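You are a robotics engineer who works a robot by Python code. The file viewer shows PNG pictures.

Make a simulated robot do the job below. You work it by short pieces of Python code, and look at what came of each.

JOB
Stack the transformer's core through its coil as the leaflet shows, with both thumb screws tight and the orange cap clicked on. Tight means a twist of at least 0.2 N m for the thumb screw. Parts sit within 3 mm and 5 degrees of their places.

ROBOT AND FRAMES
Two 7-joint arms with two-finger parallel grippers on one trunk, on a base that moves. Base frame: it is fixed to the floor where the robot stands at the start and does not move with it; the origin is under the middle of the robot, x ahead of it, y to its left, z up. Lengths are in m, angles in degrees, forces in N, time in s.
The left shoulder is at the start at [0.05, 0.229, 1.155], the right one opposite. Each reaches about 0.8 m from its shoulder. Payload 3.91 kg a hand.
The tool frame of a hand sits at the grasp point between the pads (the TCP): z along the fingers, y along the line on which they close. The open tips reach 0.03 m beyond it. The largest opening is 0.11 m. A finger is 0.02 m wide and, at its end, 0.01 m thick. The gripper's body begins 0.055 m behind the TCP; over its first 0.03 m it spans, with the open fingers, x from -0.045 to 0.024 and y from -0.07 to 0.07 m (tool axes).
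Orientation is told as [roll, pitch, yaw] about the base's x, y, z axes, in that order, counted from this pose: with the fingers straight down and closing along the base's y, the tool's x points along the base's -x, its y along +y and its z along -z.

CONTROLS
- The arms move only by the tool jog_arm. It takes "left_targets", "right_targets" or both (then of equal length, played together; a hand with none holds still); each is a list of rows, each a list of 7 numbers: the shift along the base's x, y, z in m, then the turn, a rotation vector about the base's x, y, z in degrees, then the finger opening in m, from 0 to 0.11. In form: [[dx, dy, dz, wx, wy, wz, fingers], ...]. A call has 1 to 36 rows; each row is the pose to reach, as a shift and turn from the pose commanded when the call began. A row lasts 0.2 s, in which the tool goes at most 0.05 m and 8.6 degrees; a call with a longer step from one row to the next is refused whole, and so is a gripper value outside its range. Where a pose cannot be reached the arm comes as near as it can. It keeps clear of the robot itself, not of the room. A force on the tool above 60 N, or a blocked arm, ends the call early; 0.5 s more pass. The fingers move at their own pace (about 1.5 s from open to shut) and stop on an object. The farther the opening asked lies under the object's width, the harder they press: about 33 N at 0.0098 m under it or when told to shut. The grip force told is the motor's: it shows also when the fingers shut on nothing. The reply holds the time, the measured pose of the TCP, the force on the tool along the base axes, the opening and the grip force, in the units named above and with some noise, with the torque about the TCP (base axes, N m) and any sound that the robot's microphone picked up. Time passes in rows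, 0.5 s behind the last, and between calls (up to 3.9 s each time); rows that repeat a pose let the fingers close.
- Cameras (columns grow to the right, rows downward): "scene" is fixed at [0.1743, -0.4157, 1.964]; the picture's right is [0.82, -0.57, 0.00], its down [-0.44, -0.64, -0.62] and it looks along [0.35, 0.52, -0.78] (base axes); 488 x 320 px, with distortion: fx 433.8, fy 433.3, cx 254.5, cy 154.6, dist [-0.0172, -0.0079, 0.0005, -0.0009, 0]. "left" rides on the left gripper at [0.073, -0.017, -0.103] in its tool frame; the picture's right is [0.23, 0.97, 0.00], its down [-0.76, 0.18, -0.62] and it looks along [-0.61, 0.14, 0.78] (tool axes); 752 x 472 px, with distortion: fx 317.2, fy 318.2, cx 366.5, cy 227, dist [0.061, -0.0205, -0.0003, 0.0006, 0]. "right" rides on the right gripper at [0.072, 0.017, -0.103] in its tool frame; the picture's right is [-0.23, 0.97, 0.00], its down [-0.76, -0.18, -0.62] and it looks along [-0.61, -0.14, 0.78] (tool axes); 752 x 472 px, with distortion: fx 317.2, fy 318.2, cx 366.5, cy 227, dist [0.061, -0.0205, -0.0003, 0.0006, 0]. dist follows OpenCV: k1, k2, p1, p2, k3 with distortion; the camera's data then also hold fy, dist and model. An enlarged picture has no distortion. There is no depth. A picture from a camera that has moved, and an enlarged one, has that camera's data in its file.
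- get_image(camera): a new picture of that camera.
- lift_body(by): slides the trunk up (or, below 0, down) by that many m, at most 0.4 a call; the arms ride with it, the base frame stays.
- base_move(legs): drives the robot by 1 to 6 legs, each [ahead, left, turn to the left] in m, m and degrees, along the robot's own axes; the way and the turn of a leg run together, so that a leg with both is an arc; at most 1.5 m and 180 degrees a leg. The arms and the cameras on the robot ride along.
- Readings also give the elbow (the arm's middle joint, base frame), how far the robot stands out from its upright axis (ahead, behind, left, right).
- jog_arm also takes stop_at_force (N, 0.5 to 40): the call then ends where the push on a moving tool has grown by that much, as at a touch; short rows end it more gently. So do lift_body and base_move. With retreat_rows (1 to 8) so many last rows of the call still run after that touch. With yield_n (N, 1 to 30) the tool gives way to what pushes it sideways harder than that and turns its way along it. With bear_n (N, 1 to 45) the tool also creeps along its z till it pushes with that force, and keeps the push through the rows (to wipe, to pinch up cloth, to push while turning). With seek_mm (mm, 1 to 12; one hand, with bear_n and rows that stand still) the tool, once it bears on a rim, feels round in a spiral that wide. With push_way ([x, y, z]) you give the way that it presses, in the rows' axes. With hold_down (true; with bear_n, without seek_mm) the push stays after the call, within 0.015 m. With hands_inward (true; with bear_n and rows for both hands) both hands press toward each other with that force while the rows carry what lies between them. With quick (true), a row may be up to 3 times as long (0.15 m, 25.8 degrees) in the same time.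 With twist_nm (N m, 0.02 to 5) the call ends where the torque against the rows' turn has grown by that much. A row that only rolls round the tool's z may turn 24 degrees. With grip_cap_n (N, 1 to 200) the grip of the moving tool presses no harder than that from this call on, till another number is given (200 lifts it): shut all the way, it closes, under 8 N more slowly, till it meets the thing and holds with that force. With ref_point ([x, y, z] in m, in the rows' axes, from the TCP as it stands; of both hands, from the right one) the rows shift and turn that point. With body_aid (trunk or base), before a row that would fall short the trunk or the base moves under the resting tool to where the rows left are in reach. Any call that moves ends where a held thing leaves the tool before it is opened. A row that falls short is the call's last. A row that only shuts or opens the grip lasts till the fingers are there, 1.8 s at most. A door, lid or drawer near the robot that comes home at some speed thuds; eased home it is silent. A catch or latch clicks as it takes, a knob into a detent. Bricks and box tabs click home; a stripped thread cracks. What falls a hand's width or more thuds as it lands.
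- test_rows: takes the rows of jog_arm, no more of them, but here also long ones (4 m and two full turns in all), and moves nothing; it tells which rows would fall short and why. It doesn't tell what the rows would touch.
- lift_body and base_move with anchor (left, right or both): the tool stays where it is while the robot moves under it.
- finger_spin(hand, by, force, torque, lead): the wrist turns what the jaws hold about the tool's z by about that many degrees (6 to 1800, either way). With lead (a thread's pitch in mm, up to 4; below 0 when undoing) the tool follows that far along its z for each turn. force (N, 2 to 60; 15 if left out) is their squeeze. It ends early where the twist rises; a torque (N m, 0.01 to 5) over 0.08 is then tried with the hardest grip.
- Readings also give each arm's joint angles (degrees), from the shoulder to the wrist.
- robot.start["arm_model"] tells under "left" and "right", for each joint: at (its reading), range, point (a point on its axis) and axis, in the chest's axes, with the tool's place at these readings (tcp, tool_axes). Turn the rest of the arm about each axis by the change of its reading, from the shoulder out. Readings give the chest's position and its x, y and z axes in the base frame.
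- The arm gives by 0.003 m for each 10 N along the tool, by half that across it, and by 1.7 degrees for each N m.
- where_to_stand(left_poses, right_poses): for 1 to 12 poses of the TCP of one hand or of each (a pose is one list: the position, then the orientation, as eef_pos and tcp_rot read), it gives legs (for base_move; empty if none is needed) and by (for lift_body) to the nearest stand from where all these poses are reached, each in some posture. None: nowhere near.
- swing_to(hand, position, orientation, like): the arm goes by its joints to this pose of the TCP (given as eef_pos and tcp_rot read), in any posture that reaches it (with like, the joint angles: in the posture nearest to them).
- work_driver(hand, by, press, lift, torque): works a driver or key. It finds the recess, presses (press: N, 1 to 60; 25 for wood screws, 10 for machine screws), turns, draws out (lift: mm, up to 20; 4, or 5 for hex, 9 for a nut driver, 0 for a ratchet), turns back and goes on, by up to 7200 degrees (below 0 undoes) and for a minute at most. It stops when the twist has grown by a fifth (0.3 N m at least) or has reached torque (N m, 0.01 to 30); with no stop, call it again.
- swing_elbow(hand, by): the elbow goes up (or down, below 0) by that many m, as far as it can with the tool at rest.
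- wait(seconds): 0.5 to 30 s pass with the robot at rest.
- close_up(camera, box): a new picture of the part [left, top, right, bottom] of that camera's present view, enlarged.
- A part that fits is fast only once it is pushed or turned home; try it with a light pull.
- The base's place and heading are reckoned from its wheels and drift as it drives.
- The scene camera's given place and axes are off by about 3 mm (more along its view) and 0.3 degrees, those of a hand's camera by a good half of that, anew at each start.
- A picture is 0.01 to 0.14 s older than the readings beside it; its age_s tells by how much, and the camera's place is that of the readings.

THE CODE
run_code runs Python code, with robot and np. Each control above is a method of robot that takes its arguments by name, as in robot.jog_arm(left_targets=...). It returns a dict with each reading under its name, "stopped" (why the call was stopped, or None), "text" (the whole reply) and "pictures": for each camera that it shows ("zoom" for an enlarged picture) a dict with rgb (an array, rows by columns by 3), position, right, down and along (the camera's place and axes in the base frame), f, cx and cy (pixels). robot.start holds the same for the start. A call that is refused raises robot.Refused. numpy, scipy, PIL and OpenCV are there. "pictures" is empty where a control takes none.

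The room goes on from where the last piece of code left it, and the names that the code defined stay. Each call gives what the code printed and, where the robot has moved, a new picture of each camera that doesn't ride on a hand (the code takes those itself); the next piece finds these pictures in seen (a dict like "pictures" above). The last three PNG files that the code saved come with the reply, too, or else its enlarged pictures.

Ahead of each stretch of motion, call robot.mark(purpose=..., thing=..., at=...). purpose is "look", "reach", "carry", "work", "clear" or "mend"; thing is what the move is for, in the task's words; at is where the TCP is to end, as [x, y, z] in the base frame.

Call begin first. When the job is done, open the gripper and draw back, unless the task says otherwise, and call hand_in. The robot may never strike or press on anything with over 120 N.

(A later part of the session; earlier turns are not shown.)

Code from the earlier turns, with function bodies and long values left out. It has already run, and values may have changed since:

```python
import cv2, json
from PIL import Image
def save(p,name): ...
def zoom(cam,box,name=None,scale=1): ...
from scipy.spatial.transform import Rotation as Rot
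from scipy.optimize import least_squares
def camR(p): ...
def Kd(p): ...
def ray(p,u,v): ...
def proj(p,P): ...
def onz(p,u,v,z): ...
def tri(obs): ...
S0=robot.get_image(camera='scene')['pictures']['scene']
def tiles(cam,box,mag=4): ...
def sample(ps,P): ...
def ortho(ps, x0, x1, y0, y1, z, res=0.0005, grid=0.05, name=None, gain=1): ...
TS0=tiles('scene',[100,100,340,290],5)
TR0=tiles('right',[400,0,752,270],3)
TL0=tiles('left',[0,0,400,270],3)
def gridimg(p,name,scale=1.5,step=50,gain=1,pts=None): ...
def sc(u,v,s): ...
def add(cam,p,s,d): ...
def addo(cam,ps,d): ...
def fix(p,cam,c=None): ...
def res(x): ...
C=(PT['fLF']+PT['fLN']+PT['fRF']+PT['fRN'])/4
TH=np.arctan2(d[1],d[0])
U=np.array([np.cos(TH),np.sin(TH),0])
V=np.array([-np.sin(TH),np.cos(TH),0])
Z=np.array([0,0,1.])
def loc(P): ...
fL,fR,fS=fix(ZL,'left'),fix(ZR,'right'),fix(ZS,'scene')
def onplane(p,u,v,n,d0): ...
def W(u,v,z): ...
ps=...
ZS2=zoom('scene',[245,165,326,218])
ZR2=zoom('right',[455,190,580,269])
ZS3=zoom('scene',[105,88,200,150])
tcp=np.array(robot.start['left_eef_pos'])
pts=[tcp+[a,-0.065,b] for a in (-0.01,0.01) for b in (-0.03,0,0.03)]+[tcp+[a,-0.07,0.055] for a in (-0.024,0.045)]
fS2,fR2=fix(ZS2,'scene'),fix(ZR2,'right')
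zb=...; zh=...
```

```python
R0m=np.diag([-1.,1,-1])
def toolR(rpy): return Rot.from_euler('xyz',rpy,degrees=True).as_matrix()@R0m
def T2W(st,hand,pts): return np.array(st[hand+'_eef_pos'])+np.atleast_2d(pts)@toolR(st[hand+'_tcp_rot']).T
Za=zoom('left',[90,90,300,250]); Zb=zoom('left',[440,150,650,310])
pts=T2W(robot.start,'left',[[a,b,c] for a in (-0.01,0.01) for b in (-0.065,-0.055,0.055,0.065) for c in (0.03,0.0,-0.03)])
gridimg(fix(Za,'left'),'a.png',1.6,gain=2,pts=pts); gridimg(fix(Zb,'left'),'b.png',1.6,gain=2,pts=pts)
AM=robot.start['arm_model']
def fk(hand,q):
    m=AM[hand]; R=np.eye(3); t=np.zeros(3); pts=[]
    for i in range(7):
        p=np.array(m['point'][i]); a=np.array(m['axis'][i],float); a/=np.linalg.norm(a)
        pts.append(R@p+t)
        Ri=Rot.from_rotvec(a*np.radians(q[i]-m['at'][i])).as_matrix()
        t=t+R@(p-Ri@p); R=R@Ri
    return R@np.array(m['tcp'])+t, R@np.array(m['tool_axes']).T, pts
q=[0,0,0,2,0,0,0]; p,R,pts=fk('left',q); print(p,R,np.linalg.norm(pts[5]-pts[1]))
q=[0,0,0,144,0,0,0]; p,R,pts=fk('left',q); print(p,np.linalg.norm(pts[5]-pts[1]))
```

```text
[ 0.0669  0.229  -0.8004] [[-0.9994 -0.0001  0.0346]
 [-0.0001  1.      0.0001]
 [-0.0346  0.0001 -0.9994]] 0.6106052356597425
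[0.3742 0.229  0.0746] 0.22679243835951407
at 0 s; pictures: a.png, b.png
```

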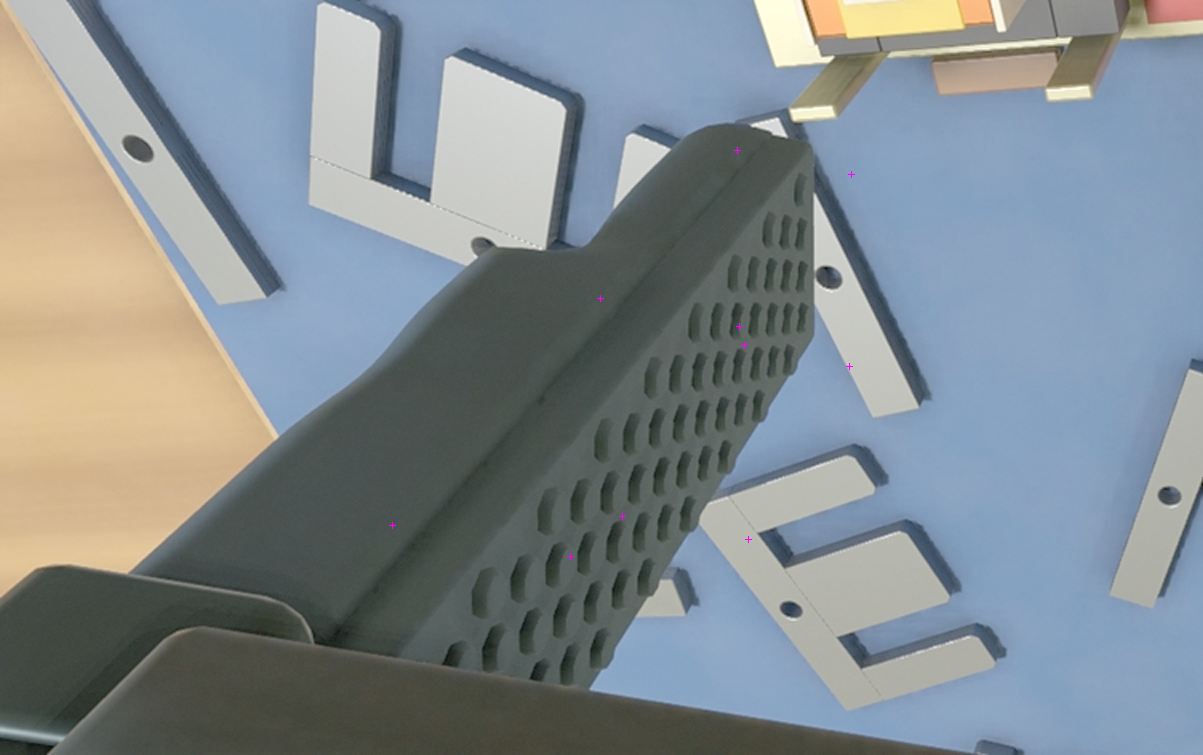

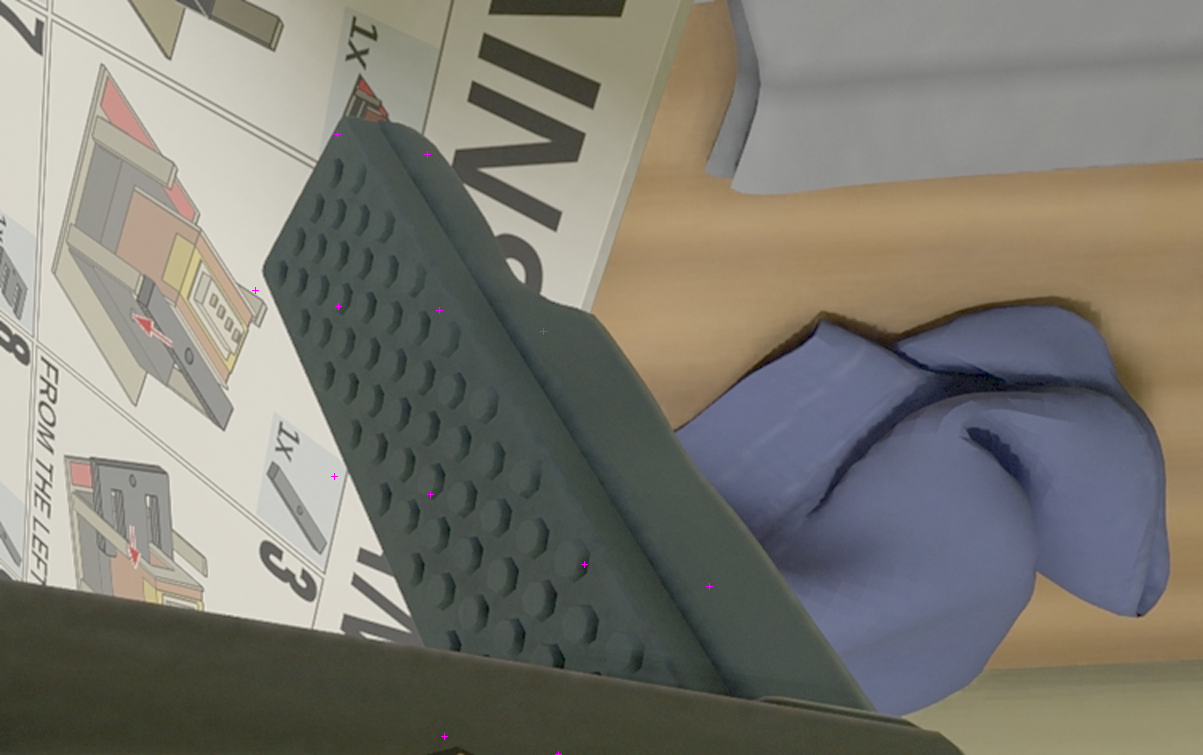

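```python
def Rz(a): return Rot.from_euler('z',a,degrees=True).as_matrix()
THD=np.degrees(TH)
rng=np.array(AM['left']['range'])
def ik(P,R,chest,Rc,q0,ez=None):
    def f(q):
        p,Rq,pts=fk('left',q); p=Rc@p+chest; Rq=Rc@Rq
        r=list((p-P)*100)+list(Rot.from_matrix(Rq@R.T).as_rotvec()*10)
        if ez is not None: r.append(((Rc@pts[3]+chest)[2]-ez)*3)
        r+=list((q-q0)*1e-4)
        return r
    s=least_squares(f,np.clip(q0,rng[:,0]+.1,rng[:,1]-.1),bounds=(rng[:,0],rng[:,1]))
    p,Rq,pts=fk('left',s.x)
    return s.x,np.linalg.norm(s.fun[:6]),Rc@pts[3]+chest
keys=dict(I2=(72,-70,827,8),I1=(157,30,827,-24),I3=(20,-246,827,3),I4=(225,-243,827,-93),E4=(98,-162,827,-30),E3=(236,-115,827,-74),E1=(376,-47,827,-23),E2=(347,-220,827,-82),
 IR=(-43,-31.5,851,0),IL=(-43,31.5,860,0),EL=(0,77,868,90),ER=(0,-77,860,-90),ELhi=(0,77,930,90),green=(-33,-137,835,-3),greenP=(0,0,890,87),cap=(-62,98,830,29),scr=(179,-200,885,0),scrP=(0,31,910,0))
for hd,sh in [(-30,(-208,-120))]:
    Rc=Rz(THD+hd); org=W(sh[0],sh[1],0)-Rc@np.array([0.05,0.229,0]); print('origin',org,loc(org),THD+hd)
    for cz in (1.155,1.225):
        chest=org+[0,0,cz]
        for k,(u,v,z,yw) in keys.items():
            out=[]
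            for ez in (cz+0.12,cz-0.05):
                q,e,el=ik(W(u,v,z),toolR([0,0,THD+yw]),chest,Rc,np.array(AM['left']['at']),ez)
                out.append('%s e%.2f el%s'%(np.round(q).astype(int),e,np.round(loc(el)*1000).astype(int)))
            print(cz,k,*out)
```

```text
origin [ 0.1492 -0.0861  0.    ] [-0.3658 -0.2933  0.    ] -12.561997834931233
1.155 I2 [-30 120 -21 125  82 -31  80] e0.00 el[   6   70 1275] [ 122  103 -147  125   69  -73   67] e0.00 el[ -92  165 1109]
1.155 I1 [-31 121 -29 101 125 -29  -3] e0.00 el[   7   69 1275] [ 124  105 -141  101   78  -74    8] e0.00 el[ -97  166 1105]
1.155 I3 [ 111   49 -147  130   72  -50  114] e0.01 el[  83  -28 1214] [  73   64 -102  130   66  -75  103] e0.00 el[  54   40 1105]
1.155 I4 [-66 147  17  87 129 -38 -42] e0.00 el[  89 -102 1245] [-66 147  18  87 128 -38 -42] e0.01 el[  89 -100 1244]
1.155 E4 [ 114   71 -147  120   78  -57   49] e0.01 el[  29   78 1184] [ 48  78 -72 120  71 -74  43] e0.00 el[  -3  107 1105]
1.155 E3 [-59 147  -9  88 163 -29 -62] e0.00 el[  78  -87 1271] [-66 118  28  89 106 -51 -29] e0.01 el[  55   39 1202]
1.155 E1 [  87   44 -147   26  146  -65  -22] e0.07 el[  94  -56 1126] [  79   47 -110   25  113  -71  -18] e0.00 el[  88  -42 1105]
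1.155 E2 [-66 147   9  74 146 -26 -53] e4.01 el[  89  -99 1243] [-66 147   9  74 146 -26 -53] e4.01 el[  89  -99 1243]
1.155 IR [ 22 118 -76 144  64 -40  72] e0.39 el[-104  147 1275] [ 102  129 -129  144   63  -80   50] e0.39 el[-238  185 1105]
1.155 IL [ 46 128 -97 140  72 -43  48] e0.00 el[-190  166 1275] [ 100  142 -120  140   66  -81   32] e0.00 el[-304  171 1105]
1.155 EL [ 46 128 -93 128  88 -44 121] e0.00 el[-188  166 1275] [ 101  138 -114  128   73  -82  114] e0.00 el[-279  178 1105]
1.155 ER [ -3 115 -42 142  69 -43  -8] e0.00 el[ -47  117 1275] [ 110  113 -134  142   65  -81  -26] e0.00 el[-146  180 1105]
1.155 ELhi [ 55 136 -86 131  96 -58 114] e0.00 el[-242  164 1275] [ 102  139 -101  131   81  -93  113] e0.00 el[-283  177 1105]
1.155 green [-46 129  -6 144  53 -35 115] e0.44 el[  46   12 1274] [-32  82  -3 144  59 -77  82] e0.44 el[ -61  149 1105]
1.155 greenP [ 41 124 -80 139  82 -50 137] e0.00 el[-161  163 1275] [ 103  129 -116  139   73  -86  129] e0.00 el[-235  185 1105]
1.155 cap [  48  130 -109  130   76  -33   61] e0.00 el[-206  166 1275] [  93  147 -121  130   68  -69   46] e0.01 el[-333  164 1133]
1.155 scr [-50 132  17 105 111 -47  62] e0.00 el[  57  -11 1275] [-66 117  44 105  95 -64  67] e0.01 el[  53   41 1204]
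1.155 scrP [ 50 130 -84 137  89 -54  38] e0.00 el[-204  166 1275] [ 102  134 -108  137   77  -90   34] e0.00 el[-260  182 1105]
1.225 I2 [ 102   87 -147  117   66  -51   76] e0.01 el[ -29  134 1214] [-31  82  -8 117  63 -60  71] e0.00 el[ -61  149 1175]
1.225 I1 [-60 128 -20  94 164 -15 -33] e0.00 el[  64   10 1302] [ 107   91 -147   94   86  -50   10] e0.00 el[ -43  143 1211]
1.225 I3 [  98   44 -147  121   62  -44  120] e0.01 el[  96  -58 1239] [  78   56 -121  121   59  -60  109] e0.00 el[  72    5 1175]
1.225 I4 [  97   39 -147   79  112  -41  -36] e0.01 el[ 100  -83 1239] [  78   50 -112   79   88  -58  -32] e0.00 el[  85  -29 1175]
1.225 E4 [ 100   63 -147  112   73  -45   54] e0.01 el[  57   41 1235] [  65   73 -103  112   67  -60   47] e0.00 el[  22   82 1175]
1.225 E3 [-66 137   0  90 135 -17 -42] e2.12 el[  84  -47 1300] [-66 137   0  90 135 -17 -42] e2.12 el[  84  -46 1299]
1.225 E1 [ 63  34  16   4   0 -69 -30] e0.65 el[  85  -83 1128] [ 62  35  -4   7  20 -70 -29] e0.63 el[  83  -84 1122]
1.225 E2 [-66 147   4  83 141 -11 -47] e8.49 el[  89  -98 1313] [-66 147   4  83 141 -11 -47] e8.49 el[  89  -98 1313]
1.225 IR [-52 128 -31 137   1 -25 151] e0.00 el[  51   21 1322] [ 103  122 -147  137   49  -66   57] e0.00 el[-201  186 1175]
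1.225 IL [-23 119 -59 132  15 -17 120] e0.00 el[ -14   92 1343] [ 100  136 -136  132   57  -67   36] e0.00 el[-273  180 1175]
1.225 EL [  6 116 -77 122  77 -18 140] e0.00 el[ -71  132 1345] [ 101  133 -129  122   66  -69  116] e0.00 el[-256  183 1175]
1.225 ER [-56 141 -21 134   5 -18  72] e0.00 el[  72  -52 1341] [ 105  102 -147  134   55  -63  -18] e0.00 el[ -96  168 1195]
1.225 ELhi [ 44 126 -93 128  87 -42 122] e0.00 el[-179  165 1345] [ 101  137 -116  128   72  -81  114] e0.00 el[-278  179 1175]
1.225 green [  91   76 -147  136   44  -55  102] e0.01 el[  16   95 1210] [ 38  82 -89 136  45 -63  93] e0.00 el[ -22  124 1175]
1.225 greenP [  3 116 -64 133  65 -30 158] e0.00 el[ -63  127 1345] [ 103  125 -132  133   63  -73  131] e0.00 el[-216  186 1175]
1.225 cap [ -8 111 -81 122   3 -10 149] e0.00 el[ -46  128 1319] [  99  143 -136  122   60  -61   49] e0.00 el[-310  169 1175]
1.225 scr [-60 147   6 100 127 -27  53] e0.00 el[  80  -93 1338] [-66 130  25 100 102 -43  66] e0.01 el[  78  -19 1293]
1.225 scrP [ 29 120 -83 132  76 -36  51] e0.00 el[-124  154 1345] [ 102  131 -124  132   67  -77   35] e0.00 el[-248  184 1175]
at 0 s; pictures: none, as the robot has not moved
```

```python
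Za=zoom('scene',[0,110,160,260]); gridimg(Za,'a.png',2.5,gain=2)
Zb=zoom('scene',[40,210,200,320]); gridimg(Zb,'b.png',2.5,gain=2)
for px in [(45,185),(90,248),(84,238)]: print([loc(onz(fix(S0,'scene'),*px,z))*1000 for z in (0.0,0.3,0.6,0.9)])
```

```text
[array([ -92.5511, 1127.6838,    0.    ]), array([-145.6853,  861.5158,  300.    ]), array([-198.8196,  595.3477,  600.    ]), array([-251.9539,  329.1797,  900.    ])]
[array([-179.8095,  628.2137,    0.    ]), array([-219.6078,  438.3815,  300.    ]), array([-259.406 ,  248.5492,  600.    ]), array([-299.2042,   58.717 ,  900.    ])]
[array([-163.4864,  696.1721,    0.    ]), array([-205.7793,  495.9536,  300.    ]), array([-248.0723,  295.735 ,  600.    ]), array([-290.3653,   95.5165,  900.    ])]
at 0 s; pictures: a.png, b.png
```

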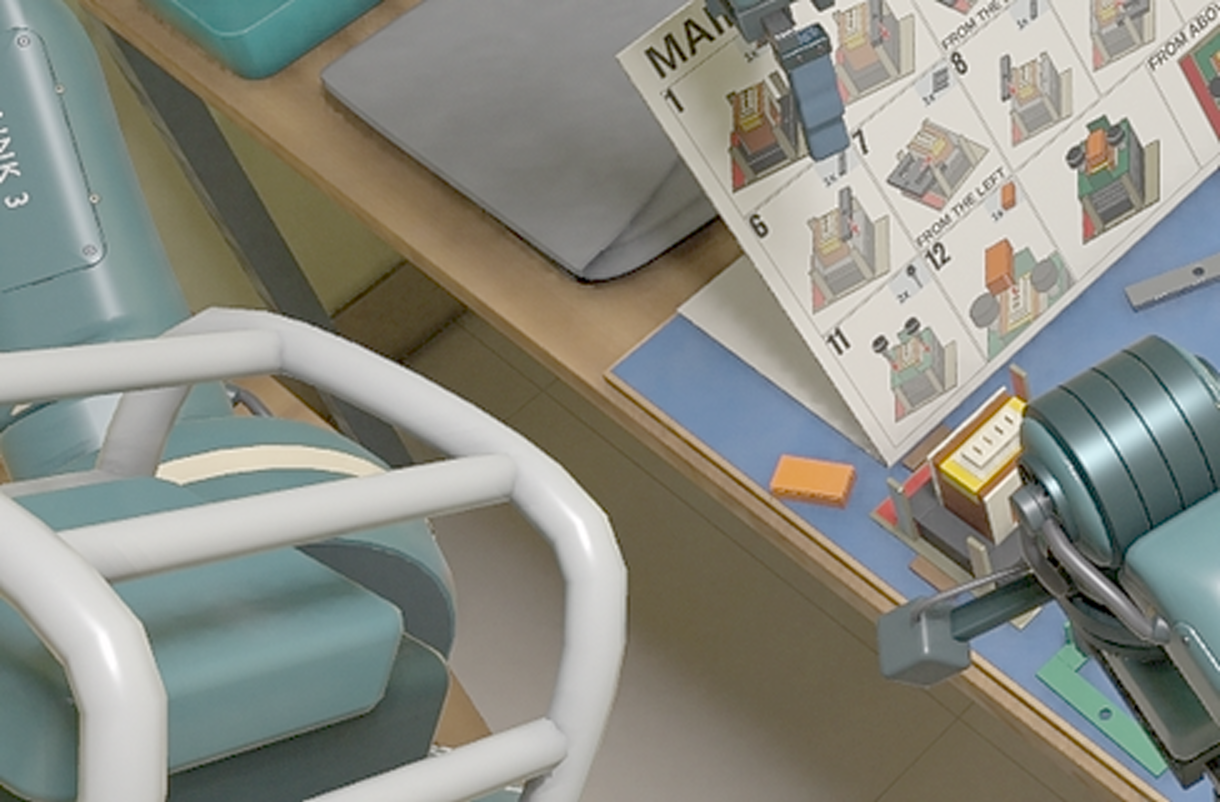

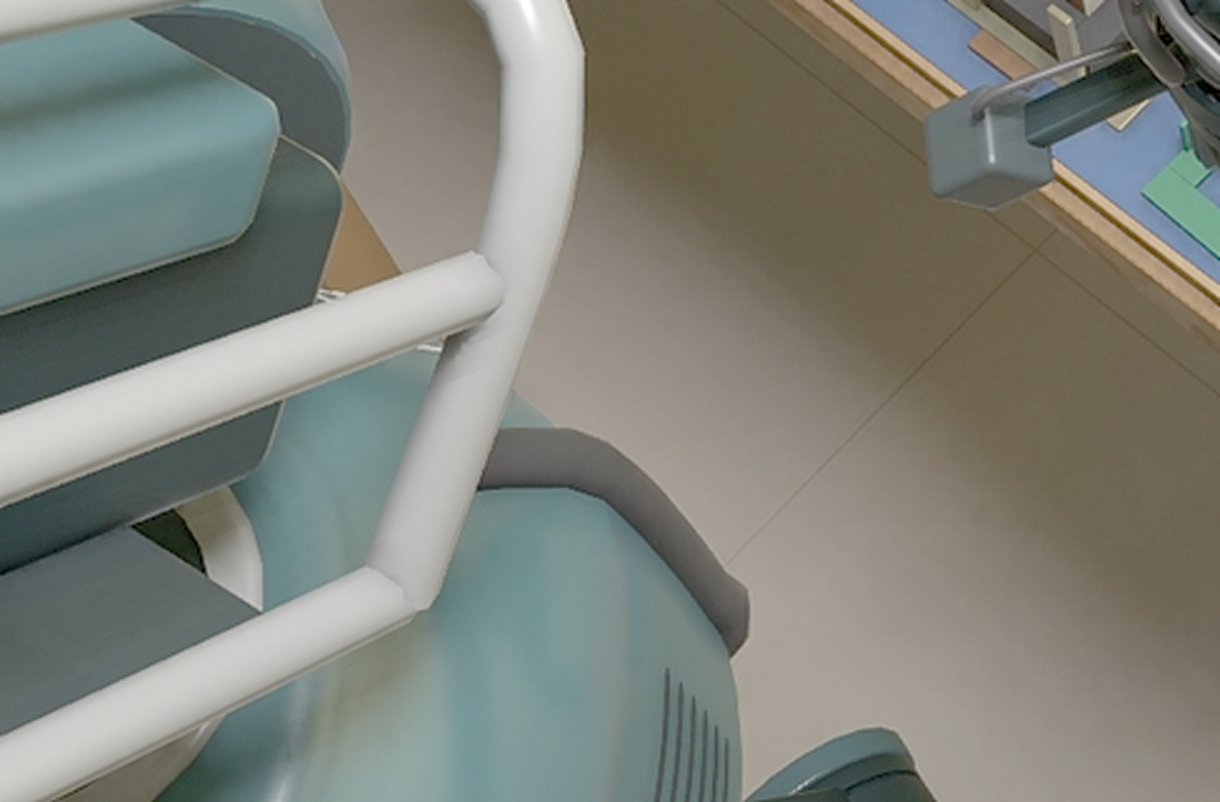

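```python
for px in [(117,210),(108,275),(60,170)]: print([onz(fix(S0,'scene'),*px,z) for z in (1.4,1.5,1.6)])
hd,sh=-38,(-203,-65)
Rc=Rz(THD+hd); org=W(sh[0],sh[1],0)-Rc@np.array([0.05,0.229,0]); print('origin',org,loc(org),THD+hd)
qn=np.array([-20,40,-50,120,60,-70,30.])
for cz in (1.255,1.135):
    chest=org+[0,0,cz]
    for k,(u,v,z,yw) in keys.items():
        if cz<1.2 and k not in('E1','E2'): continue
        out=[]
        for ez in (z/1000+0.19+0.1,z/1000+0.19+0.02):
            q,e,el=ik(W(u,v,z),toolR([0,0,THD+yw]),chest,Rc,qn,ez)
            out.append('%s e%.2f el%s'%(np.round(q).astype(int),e,np.round(loc(el)*1000).astype(int)))
        print(cz,k,*out)
```

```text
[array([ 0.1957, -0.0148,  1.4   ]), array([ 0.1919, -0.0858,  1.5   ]), array([ 0.1881, -0.1567,  1.6   ])]
[array([ 0.1442, -0.1044,  1.4   ]), array([ 0.1496, -0.1594,  1.5   ]), array([ 0.1549, -0.2145,  1.6   ])]
[array([0.1492, 0.1077, 1.4   ]), array([0.1536, 0.015 , 1.5   ]), array([ 0.1581, -0.0777,  1.6   ])]
origin [ 0.1088 -0.0164  0.    ] [-0.3834 -0.2147  0.    ] -20.561997834931233
1.255 I2 [-25  63  -7 115  52 -73  72] e0.00 el[ -66  177 1117] [-24  41   8 115  41 -89  57] e0.00 el[-136  146 1037]
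1.255 I1 [-30  61  12  95  62 -72  13] e0.00 el[ -81  185 1117] [-21  42  23  95  45 -89   0] e0.00 el[-122  141 1037]
1.255 I3 [ 45  54 -84 112  53 -73 104] e0.00 el[  57   35 1117] [ 16  45 -46 112  42 -89  89] e0.00 el[ -15   52 1037]
1.255 I4 [ 51  47 -70  71  68 -72 -33] e0.00 el[  69   -6 1117] [ 31  33 -27  71  41 -89 -45] e0.00 el[  15  -28 1037]
1.255 E4 [ 20  64 -51 107  57 -73  46] e0.00 el[  14  109 1117] [  0  46 -18 107  44 -89  32] e0.00 el[ -53   97 1037]
1.255 E3 [ 30  60 -47  77  67 -72 -26] e0.00 el[  33   83 1117] [ 15  43  -9  77  43 -89 -38] e0.00 el[ -14   51 1037]
1.255 E1 [ 57  38 -20   8  39 -66 -22] e0.75 el[  83  -56 1134] [ 56  35  15   9   6 -68 -24] e0.75 el[  82  -56 1132]
1.255 E2 [ 62  22 -19   8  28 -69 -64] e0.38 el[  72 -142 1134] [ 60  20   9  10   2 -70 -66] e0.39 el[  70 -142 1129]
1.255 IR [  86   96 -147  135   38  -52   96] e0.00 el[ -32  194 1240] [  86   96 -147  135   38  -52   96] e0.00 el[ -32  194 1240]
1.255 IL [-66  35  31 134  44 -76  43] e0.00 el[-263  216 1138] [-54  18  35 134  38 -89  27] e0.00 el[-315  158 1070]
1.255 EL [-66  37  41 125  54 -76 123] e0.00 el[-249  221 1144] [-53  25  43 125  47 -89 112] e0.00 el[-283  177 1078]
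1.255 ER [-39  68  -1 131  47 -73 -12] e0.00 el[ -73  197 1150] [-37  45   8 131  40 -89 -29] e0.00 el[-155  180 1070]
1.255 ELhi [-66  34  53 133  60 -88 121] e0.01 el[-264  218 1143] [-65  33  53 133  60 -88 121] e0.00 el[-265  217 1140]
1.255 green [  2  68 -50 130  41 -73  93] e0.00 el[ -16  146 1125] [-23  46 -15 130  32 -89  72] e0.00 el[-123  149 1045]
1.255 greenP [-66  53  33 134  53 -76 144] e0.00 el[-172  231 1167] [-53  38  32 134  48 -89 133] e0.00 el[-220  204 1100]
1.255 cap [-65  20  38 125  45 -73  49] e0.00 el[-333  183 1120] [-48   2  49 125  35 -89  30] e0.00 el[-362   93 1040]
1.255 scr [ 59  63 -82  95  74 -72  71] e0.00 el[  69   61 1175] [ 29  54 -39  95  59 -88  64] e0.00 el[  31   61 1095]
1.255 scrP [-66  42  43 135  56 -82  45] e0.00 el[-221  228 1152] [-59  37  42 135  53 -88  40] e0.00 el[-239  212 1120]
1.135 E1 [  88   55 -123   37  118  -69   -8] e0.00 el[  98   10 1117] [ 57  52 -37  37  58 -88  -9] e0.00 el[  82   11 1037]
1.135 E2 [  88   40 -119   42  112  -69  -46] e0.00 el[ 107  -69 1117] [ 64  39 -53  42  63 -88 -47] e0.00 el[  92  -62 1037]
at 0 s; pictures: none, as the robot has not moved
```

```python
from scipy.ndimage import map_coordinates, gaussian_filter
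A_=15.75
def segs_poly(pts,z,closed=True):
    n=len(pts); return [((*pts[i],z),(*pts[(i+1)%n],z)) for i in range(n if closed else n-1)]
def circ(cx,cy,r,z,n=12,cw=True):
    a=np.linspace(0,2*np.pi,n,endpoint=False)*(-1 if cw else 1); r=r/np.cos(np.pi/n)**.67
    return segs_poly([(cx+r*np.cos(t),cy+r*np.sin(t)) for t in a],z)
# part frames (mm): origin at the hole on the top face; x along the bar / the E's back; E legs toward +y
MI=segs_poly([(-3*A_,-A_/2),(3*A_,-A_/2),(3*A_,A_/2),(-3*A_,A_/2)],0)+circ(0,0,3.6,0)
a=A_
ME=segs_poly([(-3*a,-a/2),(3*a,-a/2),(3*a,3.5*a),(2*a,3.5*a),(2*a,a/2),(a,a/2),(a,3.5*a),(-a,3.5*a),(-a,a/2),(-2*a,a/2),(-2*a,3.5*a),(-3*a,3.5*a)],0)+circ(0,0,3.6,0)
def samples(segs,step=2.0,trim=2.0):
    P=[];D=[]
    for s0,s1 in segs:
        s0=np.array(s0,float);s1=np.array(s1,float);L=np.linalg.norm(s1-s0);d=(s1-s0)/L
        ts=np.linspace(trim,L-trim,max(2,int((L-2*trim)/step)+1)) if L>2*trim+1 else [L/2]
        for t in ts: P.append(s0+d*t);D.append(d)
    return np.array(P)/1000,np.array(D)
def poseT(x): # x,y,z (m), yaw, optional roll, pitch (deg)
    x=list(x)+[0]*(6-len(x)); return Rot.from_euler('xyz',[x[4],x[5],x[3]],degrees=True).as_matrix(),np.array(x[:3])
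def smooth(p):
    if 'sm' not in p: p['sm']=[gaussian_filter((p['rgb'][...,c]/255.)**0.7*255,1.0) for c in range(3)]
    return p['sm']
def edges(ps,Pw,Dw,rng_mm,occ=None,minmag=2.0,pol=0):
    """for each model point: best tile, found edge pixel, normal. pol=1: brighter to the left of the direction"""
    out=[]; best=np.full(len(Pw),-1); bm=np.full(len(Pw),4.)
    for i,p in enumerate(ps):
        uv=proj(p,Pw); h,w=p['rgb'].shape[:2]
        m=np.minimum(np.minimum(uv[:,0],w-1-uv[:,0]),np.minimum(uv[:,1],h-1-uv[:,1]))
        m=np.where((Pw-p['position'])@p['along']>0.02,m,-1)
        k=m>bm; best[k]=i; bm[k]=m[k]
    for i,p in enumerate(ps):
        idx=np.where(best==i)[0]
        if occ is not None and len(idx): idx=idx[~occ(p['position'],Pw[idx])]
        if not len(idx): continue
        uv=proj(p,Pw[idx]); t=proj(p,Pw[idx]+Dw[idx]*1e-3)-uv; t/=np.linalg.norm(t,axis=1)[:,None]; n=np.stack([t[:,1],-t[:,0]],1)
        pxmm=p['f']/((Pw[idx]-p['position'])@p['along'])/1000
        K=max(3,int(np.ceil(rng_mm*pxmm.mean()))); ss=np.arange(-K-1,K+1.01,0.5); sm=smooth(p)
        prof=np.zeros((3,len(idx),len(ss)))
        for tt in (-1.5,0,1.5):
            q=uv[:,None,:]+n[:,None,:]*ss[None,:,None]+t[:,None,:]*tt
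            for c in range(3): prof[c]+=map_coordinates(sm[c],[q[...,1],q[...,0]],order=1,mode='nearest')/3
        g=(prof[...,2:]-prof[...,:-2]); s2=ss[1:-1]
        mag=np.sqrt((g**2).mean(0))
        if pol: mag=mag*((g[0]+g[1])*pol>0)
        j=np.argmax(mag*(1-0.4*(s2/K)**2),1)
        for a_,jj in enumerate(j):
            if jj<1 or jj>len(s2)-2 or mag[a_,jj]<minmag: continue
            y0,y1,y2=mag[a_,jj-1:jj+2]; den=y0-2*y1+y2; off=np.clip(0.5*(y0-y2)/den,-1,1) if den<0 else 0
            out.append((idx[a_],i,uv[a_]+n[a_]*(s2[jj]+0.5*off),n[a_],pxmm[a_]))
    return out
def eres(ps,E,Pw):
    r=np.zeros(len(E)); ti=np.array([e[1] for e in E]); ii=np.array([e[0] for e in E]); Q=np.array([e[2] for e in E]); N=np.array([e[3] for e in E]); S=np.array([e[4] for e in E])
    for i in set(ti):
        k=ti==i; r[k]=((proj(ps[i],Pw[ii[k]])-Q[k])*N[k]).sum(1)/S[k]
    return r
def fitpose(views,segs,x0,free=(0,1,3),ranges=(3,2,1,0.6),occs=None,pol=0,step=2.0,verbose=True):
    P,D=samples(segs,step); x=np.array(list(x0)+[0]*(6-len(x0)),float); free=list(free); sc_=np.array([1e-3,1e-3,1e-3,1,1,1])
    occs=occs or [None]*len(views)
    for rg in ranges:
        R,t=poseT(x); Es=[edges(ps,P@R.T+t,D@R.T,rg,oc,pol=pol) for ps,oc in zip(views,occs)]
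        def f(y):
            z=x.copy(); z[free]+=y*sc_[free]; R,t=poseT(z); Pw=P@R.T+t
            return np.concatenate([eres(ps,E,Pw) for ps,E in zip(views,Es) if len(E)]+[y*0.01])
        s=least_squares(f,np.zeros(len(free)),loss='cauchy',f_scale=max(0.12,rg/4)); x[free]+=s.x*sc_[free]
    r=s.fun[:-len(free)]
    if verbose: print('  fit n',len(r),'of',len(P)*len(views),'med %.2f'%np.median(np.abs(r)),'inl %.2f'%(np.abs(r)<0.3).mean())
    return x,Es
def draw(p,items,name,scale=1.5,gain=1.3):
    im=(255*(p['rgb']/255.)**(1/gain)).astype(np.uint8); im=cv2.resize(im,None,fx=scale,fy=scale,interpolation=cv2.INTER_CUBIC)
    for segs,x,col in items:
        P,_=samples(segs,1.0,0.0); R,t=poseT(x); Pw=P@R.T+t; Pw=Pw[(Pw-p['position'])@p['along']>0.02]
        for q in proj(p,Pw):
            q=(q+.5)*scale-.5
            if abs(q).max()<5000: cv2.circle(im,(int(round(q[0]*8)),int(round(q[1]*8))),5,col,-1,cv2.LINE_AA,3)
    Image.fromarray(im).save(name)
FS=[fix(p,'scene') for p in TS0]; FR=[fix(p,'right') for p in TR0]; FL=[fix(p,'left') for p in TL0]
PARTS={}
for k,M,x0,vs in [('I1',MI,[.593,.3867,.8037,-8.5],[FS,FR,FL]),('I2',MI,[.5391,.2769,.8037,25.5],[FS,FR,FL]),('I3',MI,[.5433,.0869,.8037,20],[FS,FR,FL]),('I4',MI,[.687,.180,.8037,104],[FS,FR]),
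   ('E1',ME,[.786,.372,.8037,84.5],[FS]),('E2',ME,[.811,.196,.8037,25],[FS]),('E3',ME,[.6705,.2641,.8037,33],[FS,FL]),('E4',ME,[.5528,.178,.8037,77],[FS,FL])]:
    x,_=fitpose(vs,M,x0,pol=1); PARTS[k]=x; print(k,x[:4],loc(x[:3])*1000,x[3]-THD)
Zs=fix(zoom('scene',[200,120,335,240]),'scene')
draw(Zs,[(MI if k[0]=='I' else ME,x,(255,0,255)) for k,x in PARTS.items()],'a.png',3)
```

```text
fit n 348 of 348 med 0.18 inl 0.76
I1 [ 0.5933  0.387   0.8037 -8.8643] [199.6736  25.0041 803.7   ] -26.302259985227387
  fit n 254 of 348 med 0.14 inl 0.76
I2 [ 0.5392  0.2773  0.8037 26.1037] [115.2321 -63.5022 803.7   ] 8.665730391301977
  fit n 314 of 348 med 0.17 inl 0.74
I3 [ 0.5435  0.0871  0.8037 21.9248] [  62.3556 -246.1898  803.7   ] 4.486805505667242
  fit n 174 of 232 med 0.16 inl 0.74
I4 [  0.6863   0.1802   0.8037 104.3791] [ 226.4446 -200.1955  803.7   ] 86.94109952646515
  fit n 242 of 244 med 0.20 inl 0.65
E1 [ 0.7848  0.3725  0.8037 84.5132] [378.0882 -46.2115 803.7   ] 67.07519032856382
  fit n 244 of 244 med 0.17 inl 0.82
E2 [ 0.8103  0.1966  0.8037 25.0839] [ 349.6522 -221.7399  803.7   ] 7.645850468850661
  fit n 488 of 488 med 0.19 inl 0.68
E3 [ 0.6707  0.2642  0.8037 33.2067] [ 236.7174 -115.3817  803.7   ] 15.76867281900708
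  fit n 300 of 488 med 0.16 inl 0.65
E4 [ 0.5531  0.1781  0.8037 76.7989] [  98.798  -162.2787  803.7   ] 59.36090353999009
at 0 s; pictures: a.png
```

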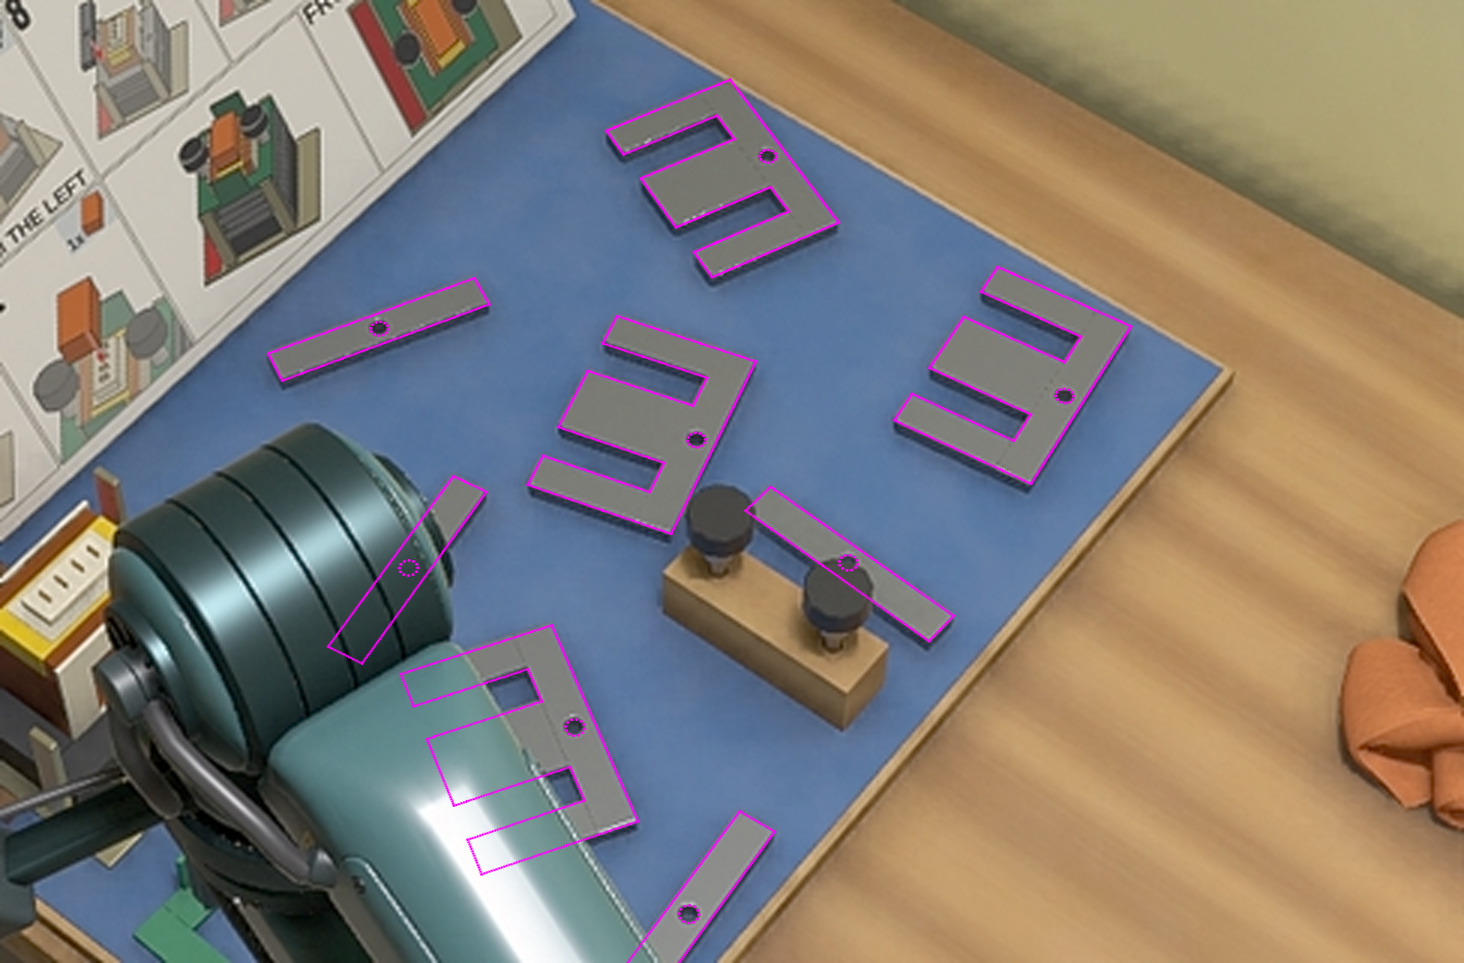

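```python
def brief(r,h='left'):
    print('t',r.get('time'),'stop',r['stopped'],'pos',r[h+'_eef_pos'],'loc',np.round(loc(r[h+'_eef_pos'])*1000,1),'rot',r[h+'_tcp_rot'],'F',r[h+'_contact_force'],'T',r[h+'_torque'],'w',r[h+'_gripper_width'],'g',r[h+'_gripper_force'])
    print('   q',r[h+'_joint angles'],'elbow',np.round(loc(r[h+'_elbow'])*1000),'chest',r['chest position'])
robot.mark(purpose='reach',thing='first I bar of the core',at=list(W(72,-70,827)))
r=robot.base_move(legs=[[0.14,-0.034,-17.5]]); print(r['text'])
if not r['stopped']:
    r=robot.lift_body(by=0.10); print(r['text'])
ST=r
```

```text
time: 1.7
left_eef_pos: [0.6235, 0.2236, 1.1219]
left_tcp_rot: [0.0, 0.1, -18.1]
left_contact_force: [-0.2, 0.5, -0.3]
left_torque: [-0.01, -0.02, -0.01]
left_gripper_width: 0.11
left_gripper_force: 0.0
left_joint angles: [-7.5, 120.4, 14.1, 103.0, 120.5, -88.1, 18.4]
left_elbow: [0.3692, 0.3879, 1.3102]
right_eef_pos: [0.4593, -0.186, 1.1344]
right_tcp_rot: [0.0, 0.0, -18.2]
right_contact_force: [0.0, 0.2, -0.8]
right_torque: [-0.01, 0.01, 0.02]
right_gripper_width: 0.1095
right_gripper_force: 0.1
right_joint angles: [102.6, 18.5, -71.6, 105.5, -71.7, 107.7, -88.2]
right_elbow: [0.3608, -0.4533, 1.2286]
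trunk travel left (down, up): [-0.375, 0.128]
robot x, y, heading: [0.132, -0.0533, -18.1]
stands out: [0.426, 0.295, 0.564, 0.37]
chest position: [0.1316, -0.0533, 1.1549]
chest axes: [[0.9504, -0.311, -0.0004], [0.311, 0.9504, 0.0002], [0.0003, -0.0003, 1.0]]
time: 3.5
left_eef_pos: [0.6231, 0.2237, 1.221]
left_tcp_rot: [0.0, 0.1, -18.1]
left_contact_force: [0.6, 0.4, -0.5]
left_torque: [0.03, -0.02, -0.01]
left_gripper_width: 0.11
left_gripper_force: 0.0
left_joint angles: [-7.5, 120.4, 14.1, 103.0, 120.5, -88.1, 18.4]
left_elbow: [0.3733, 0.3854, 1.4093]
right_eef_pos: [0.4584, -0.1875, 1.2328]
right_tcp_rot: [-0.1, 0.0, -18.2]
right_contact_force: [-0.2, -0.5, -0.3]
right_torque: [-0.01, 0.06, 0.01]
right_gripper_width: 0.1095
right_gripper_force: 0.1
right_joint angles: [102.6, 18.6, -71.7, 105.5, -71.7, 107.6, -88.2]
right_elbow: [0.359, -0.4568, 1.3263]
trunk travel left (down, up): [-0.475, 0.028]
robot x, y, heading: [0.1325, -0.0535, -18.1]
stands out: [0.426, 0.295, 0.564, 0.37]
chest position: [0.1323, -0.0538, 1.2531]
chest axes: [[0.9503, -0.3113, -0.0001], [0.3113, 0.9503, -0.0001], [0.0002, 0.0, 1.0]]
at 3 s; pictures: scene
```

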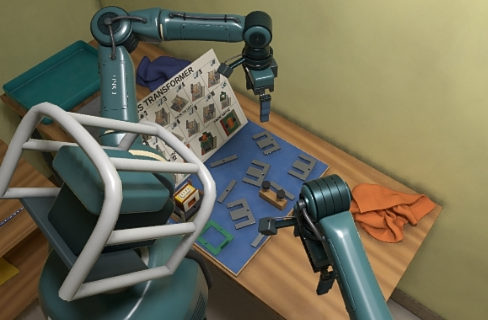

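```python
ps=[robot.get_image(camera='left')['pictures']['left'] for i in range(4)]
for p in ps: print(p['position'],p['along'])
L1=ps[0]
draw(fix(L1,'left'),[(MI if k[0]=='I' else ME,x,(255,0,255)) for k,x in PARTS.items()],'a.png',1.6)
Zs=zoom('scene',[150,170,260,260]); gridimg(Zs,'b.png',2.5,gain=1.3)
def body(st): return np.array(st['chest position']),np.array(st['chest axes']).T
ch,Rc=body(ST); print(fk('left',ST['left_joint angles'])[0]@Rc.T+ch)
xI=PARTS['I2']; Rp,tp=poseT(xI); G=tp+Rp@np.array([-0.0435,0,0]); 
H=G.copy(); H[2]=0.90
q1,e,el=ik(H,toolR([0,0,xI[3]]),ch,Rc,qn,1.13); print(q1,e,loc(el))
q0=np.array(ST['left_joint angles'])
for s in np.linspace(0,1,6):
    p,R,pts=fk('left',q0+(q1-q0)*s); print(np.round(loc(Rc@p+ch)*1000),np.round(loc(Rc@pts[3]+ch)*1000),np.round((Rc@R)[:,2],2))
```

```text
[0.5496 0.2283 1.3246] [ 0.6213 -0.0546 -0.7816]
[0.5496 0.2283 1.3246] [ 0.6213 -0.0546 -0.7816]
[0.5496 0.2283 1.3246] [ 0.6213 -0.0546 -0.7816]
[0.5496 0.2283 1.3246] [ 0.6213 -0.0546 -0.7816]
[0.6235 0.223  1.2203]
[-40.6966  60.581   20.426  125.0005  58.2597 -84.3509  65.3923] 4.806992226723133e-06 [-0.1053  0.1693  1.13  ]
[ 179. -141. 1220.] [ -11.   92. 1410.] [-0. -0. -1.]
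[ 180. -124. 1139.] [   7.  112. 1348.] [-0.04  0.01 -1.  ]
[ 167. -110. 1063.] [   7.  131. 1284.] [-0.05  0.01 -1.  ]
[143. -97. 997.] [ -14.  148. 1223.] [-0.05  0.   -1.  ]
[110. -84. 942.] [ -52.  161. 1171.] [-0.03 -0.   -1.  ]
[ 72. -70. 900.] [-105.  169. 1130.] [-0.  0. -1.]
at 3 s; pictures: a.png, b.png
```

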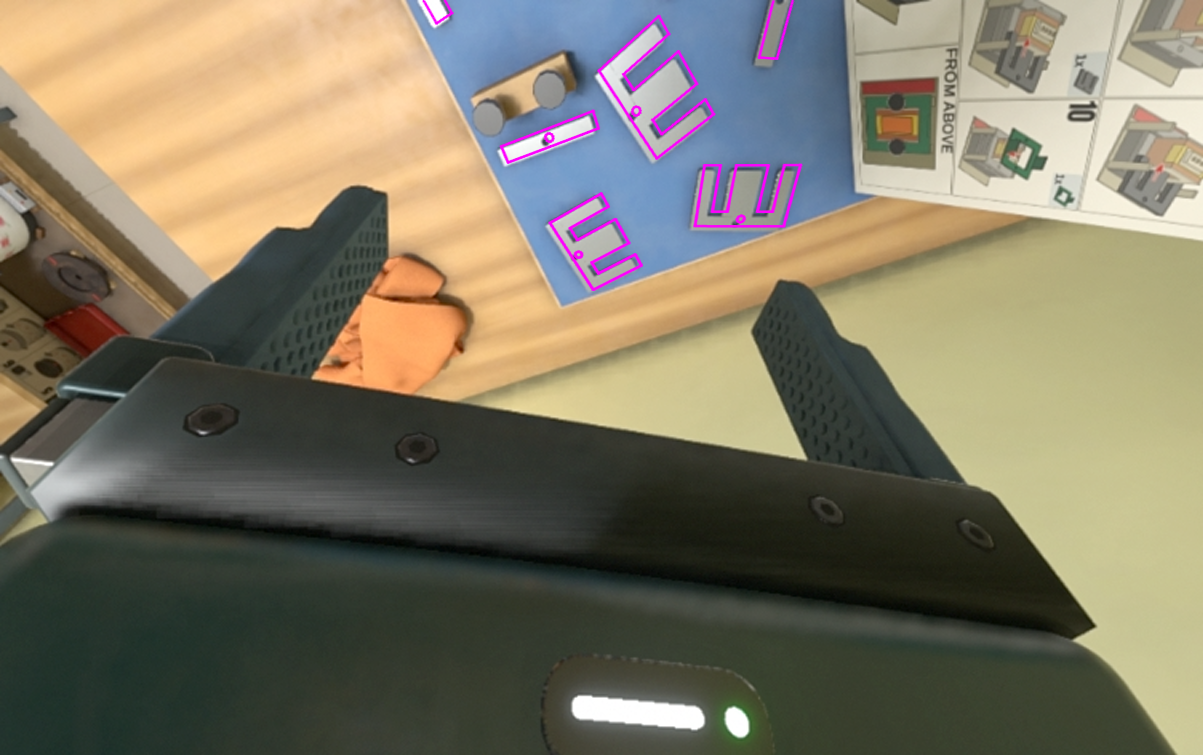

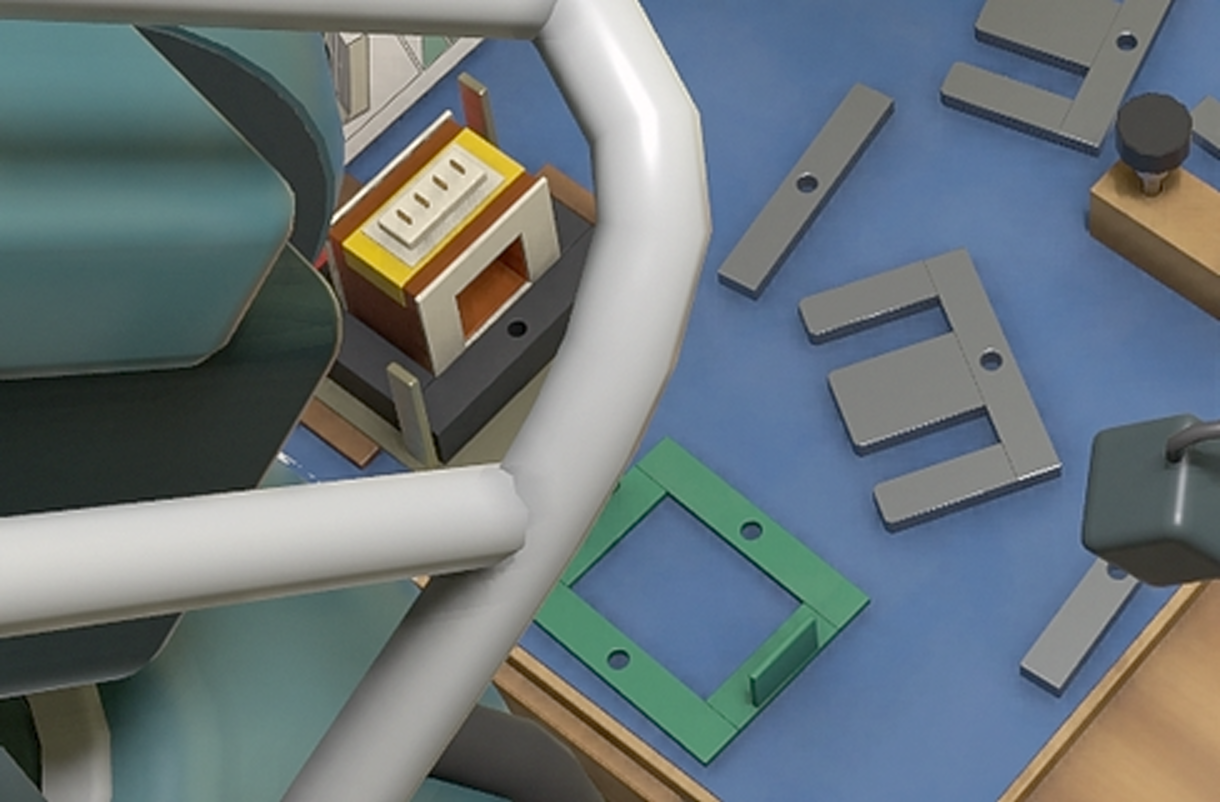

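```python
VIEWS={}
def snap(name,box=(130,0,630,290),mag=2.5):
    ts=tiles('left',box,mag); full=robot.get_image(camera='left')['pictures']['left']
    VIEWS[name]=dict(ts=ts,full=full,st=ST); return VIEWS[name]
snap('v1',(270,0,540,200),3)
H[2]=0.91
q1,e,el=ik(H,toolR([0,0,xI[3]]),ch,Rc,qn,1.12); print(q1,loc(el))
robot.mark(purpose='reach',thing='first I bar of the core',at=list(W(72,-70,827)))
ST=robot.swing_to(hand='left',position=list(H),orientation=[0,0,float(xI[3])],like=list(q1)); brief(ST)
v=snap('v2',(100,0,700,290))
draw(fix(v['full'],'left'),[(MI if k[0]=='I' else ME,x,(255,0,255)) for k,x in PARTS.items()],'a.png',1.8)
```

```text
[ 118.0057  104.6504 -147.      126.1221   65.8382  -70.7291   73.3183] [-0.0646  0.1762  1.2063]
t 8.6 stop None pos [0.5004, 0.258, 0.9093] loc [ 72.4 -70.3 909.3] rot [0.2, 0.1, 26.3] F [1.0, 0.0, -0.8] T [-0.01, -0.01, 0.03] w 0.11 g 0.1
   q [110.3, 101.0, -142.2, 125.5, 66.7, -67.0, 75.6] elbow [ -54.  170. 1228.] chest [0.1323, -0.0534, 1.2565]
at 9 s; pictures: scene, a.png
```

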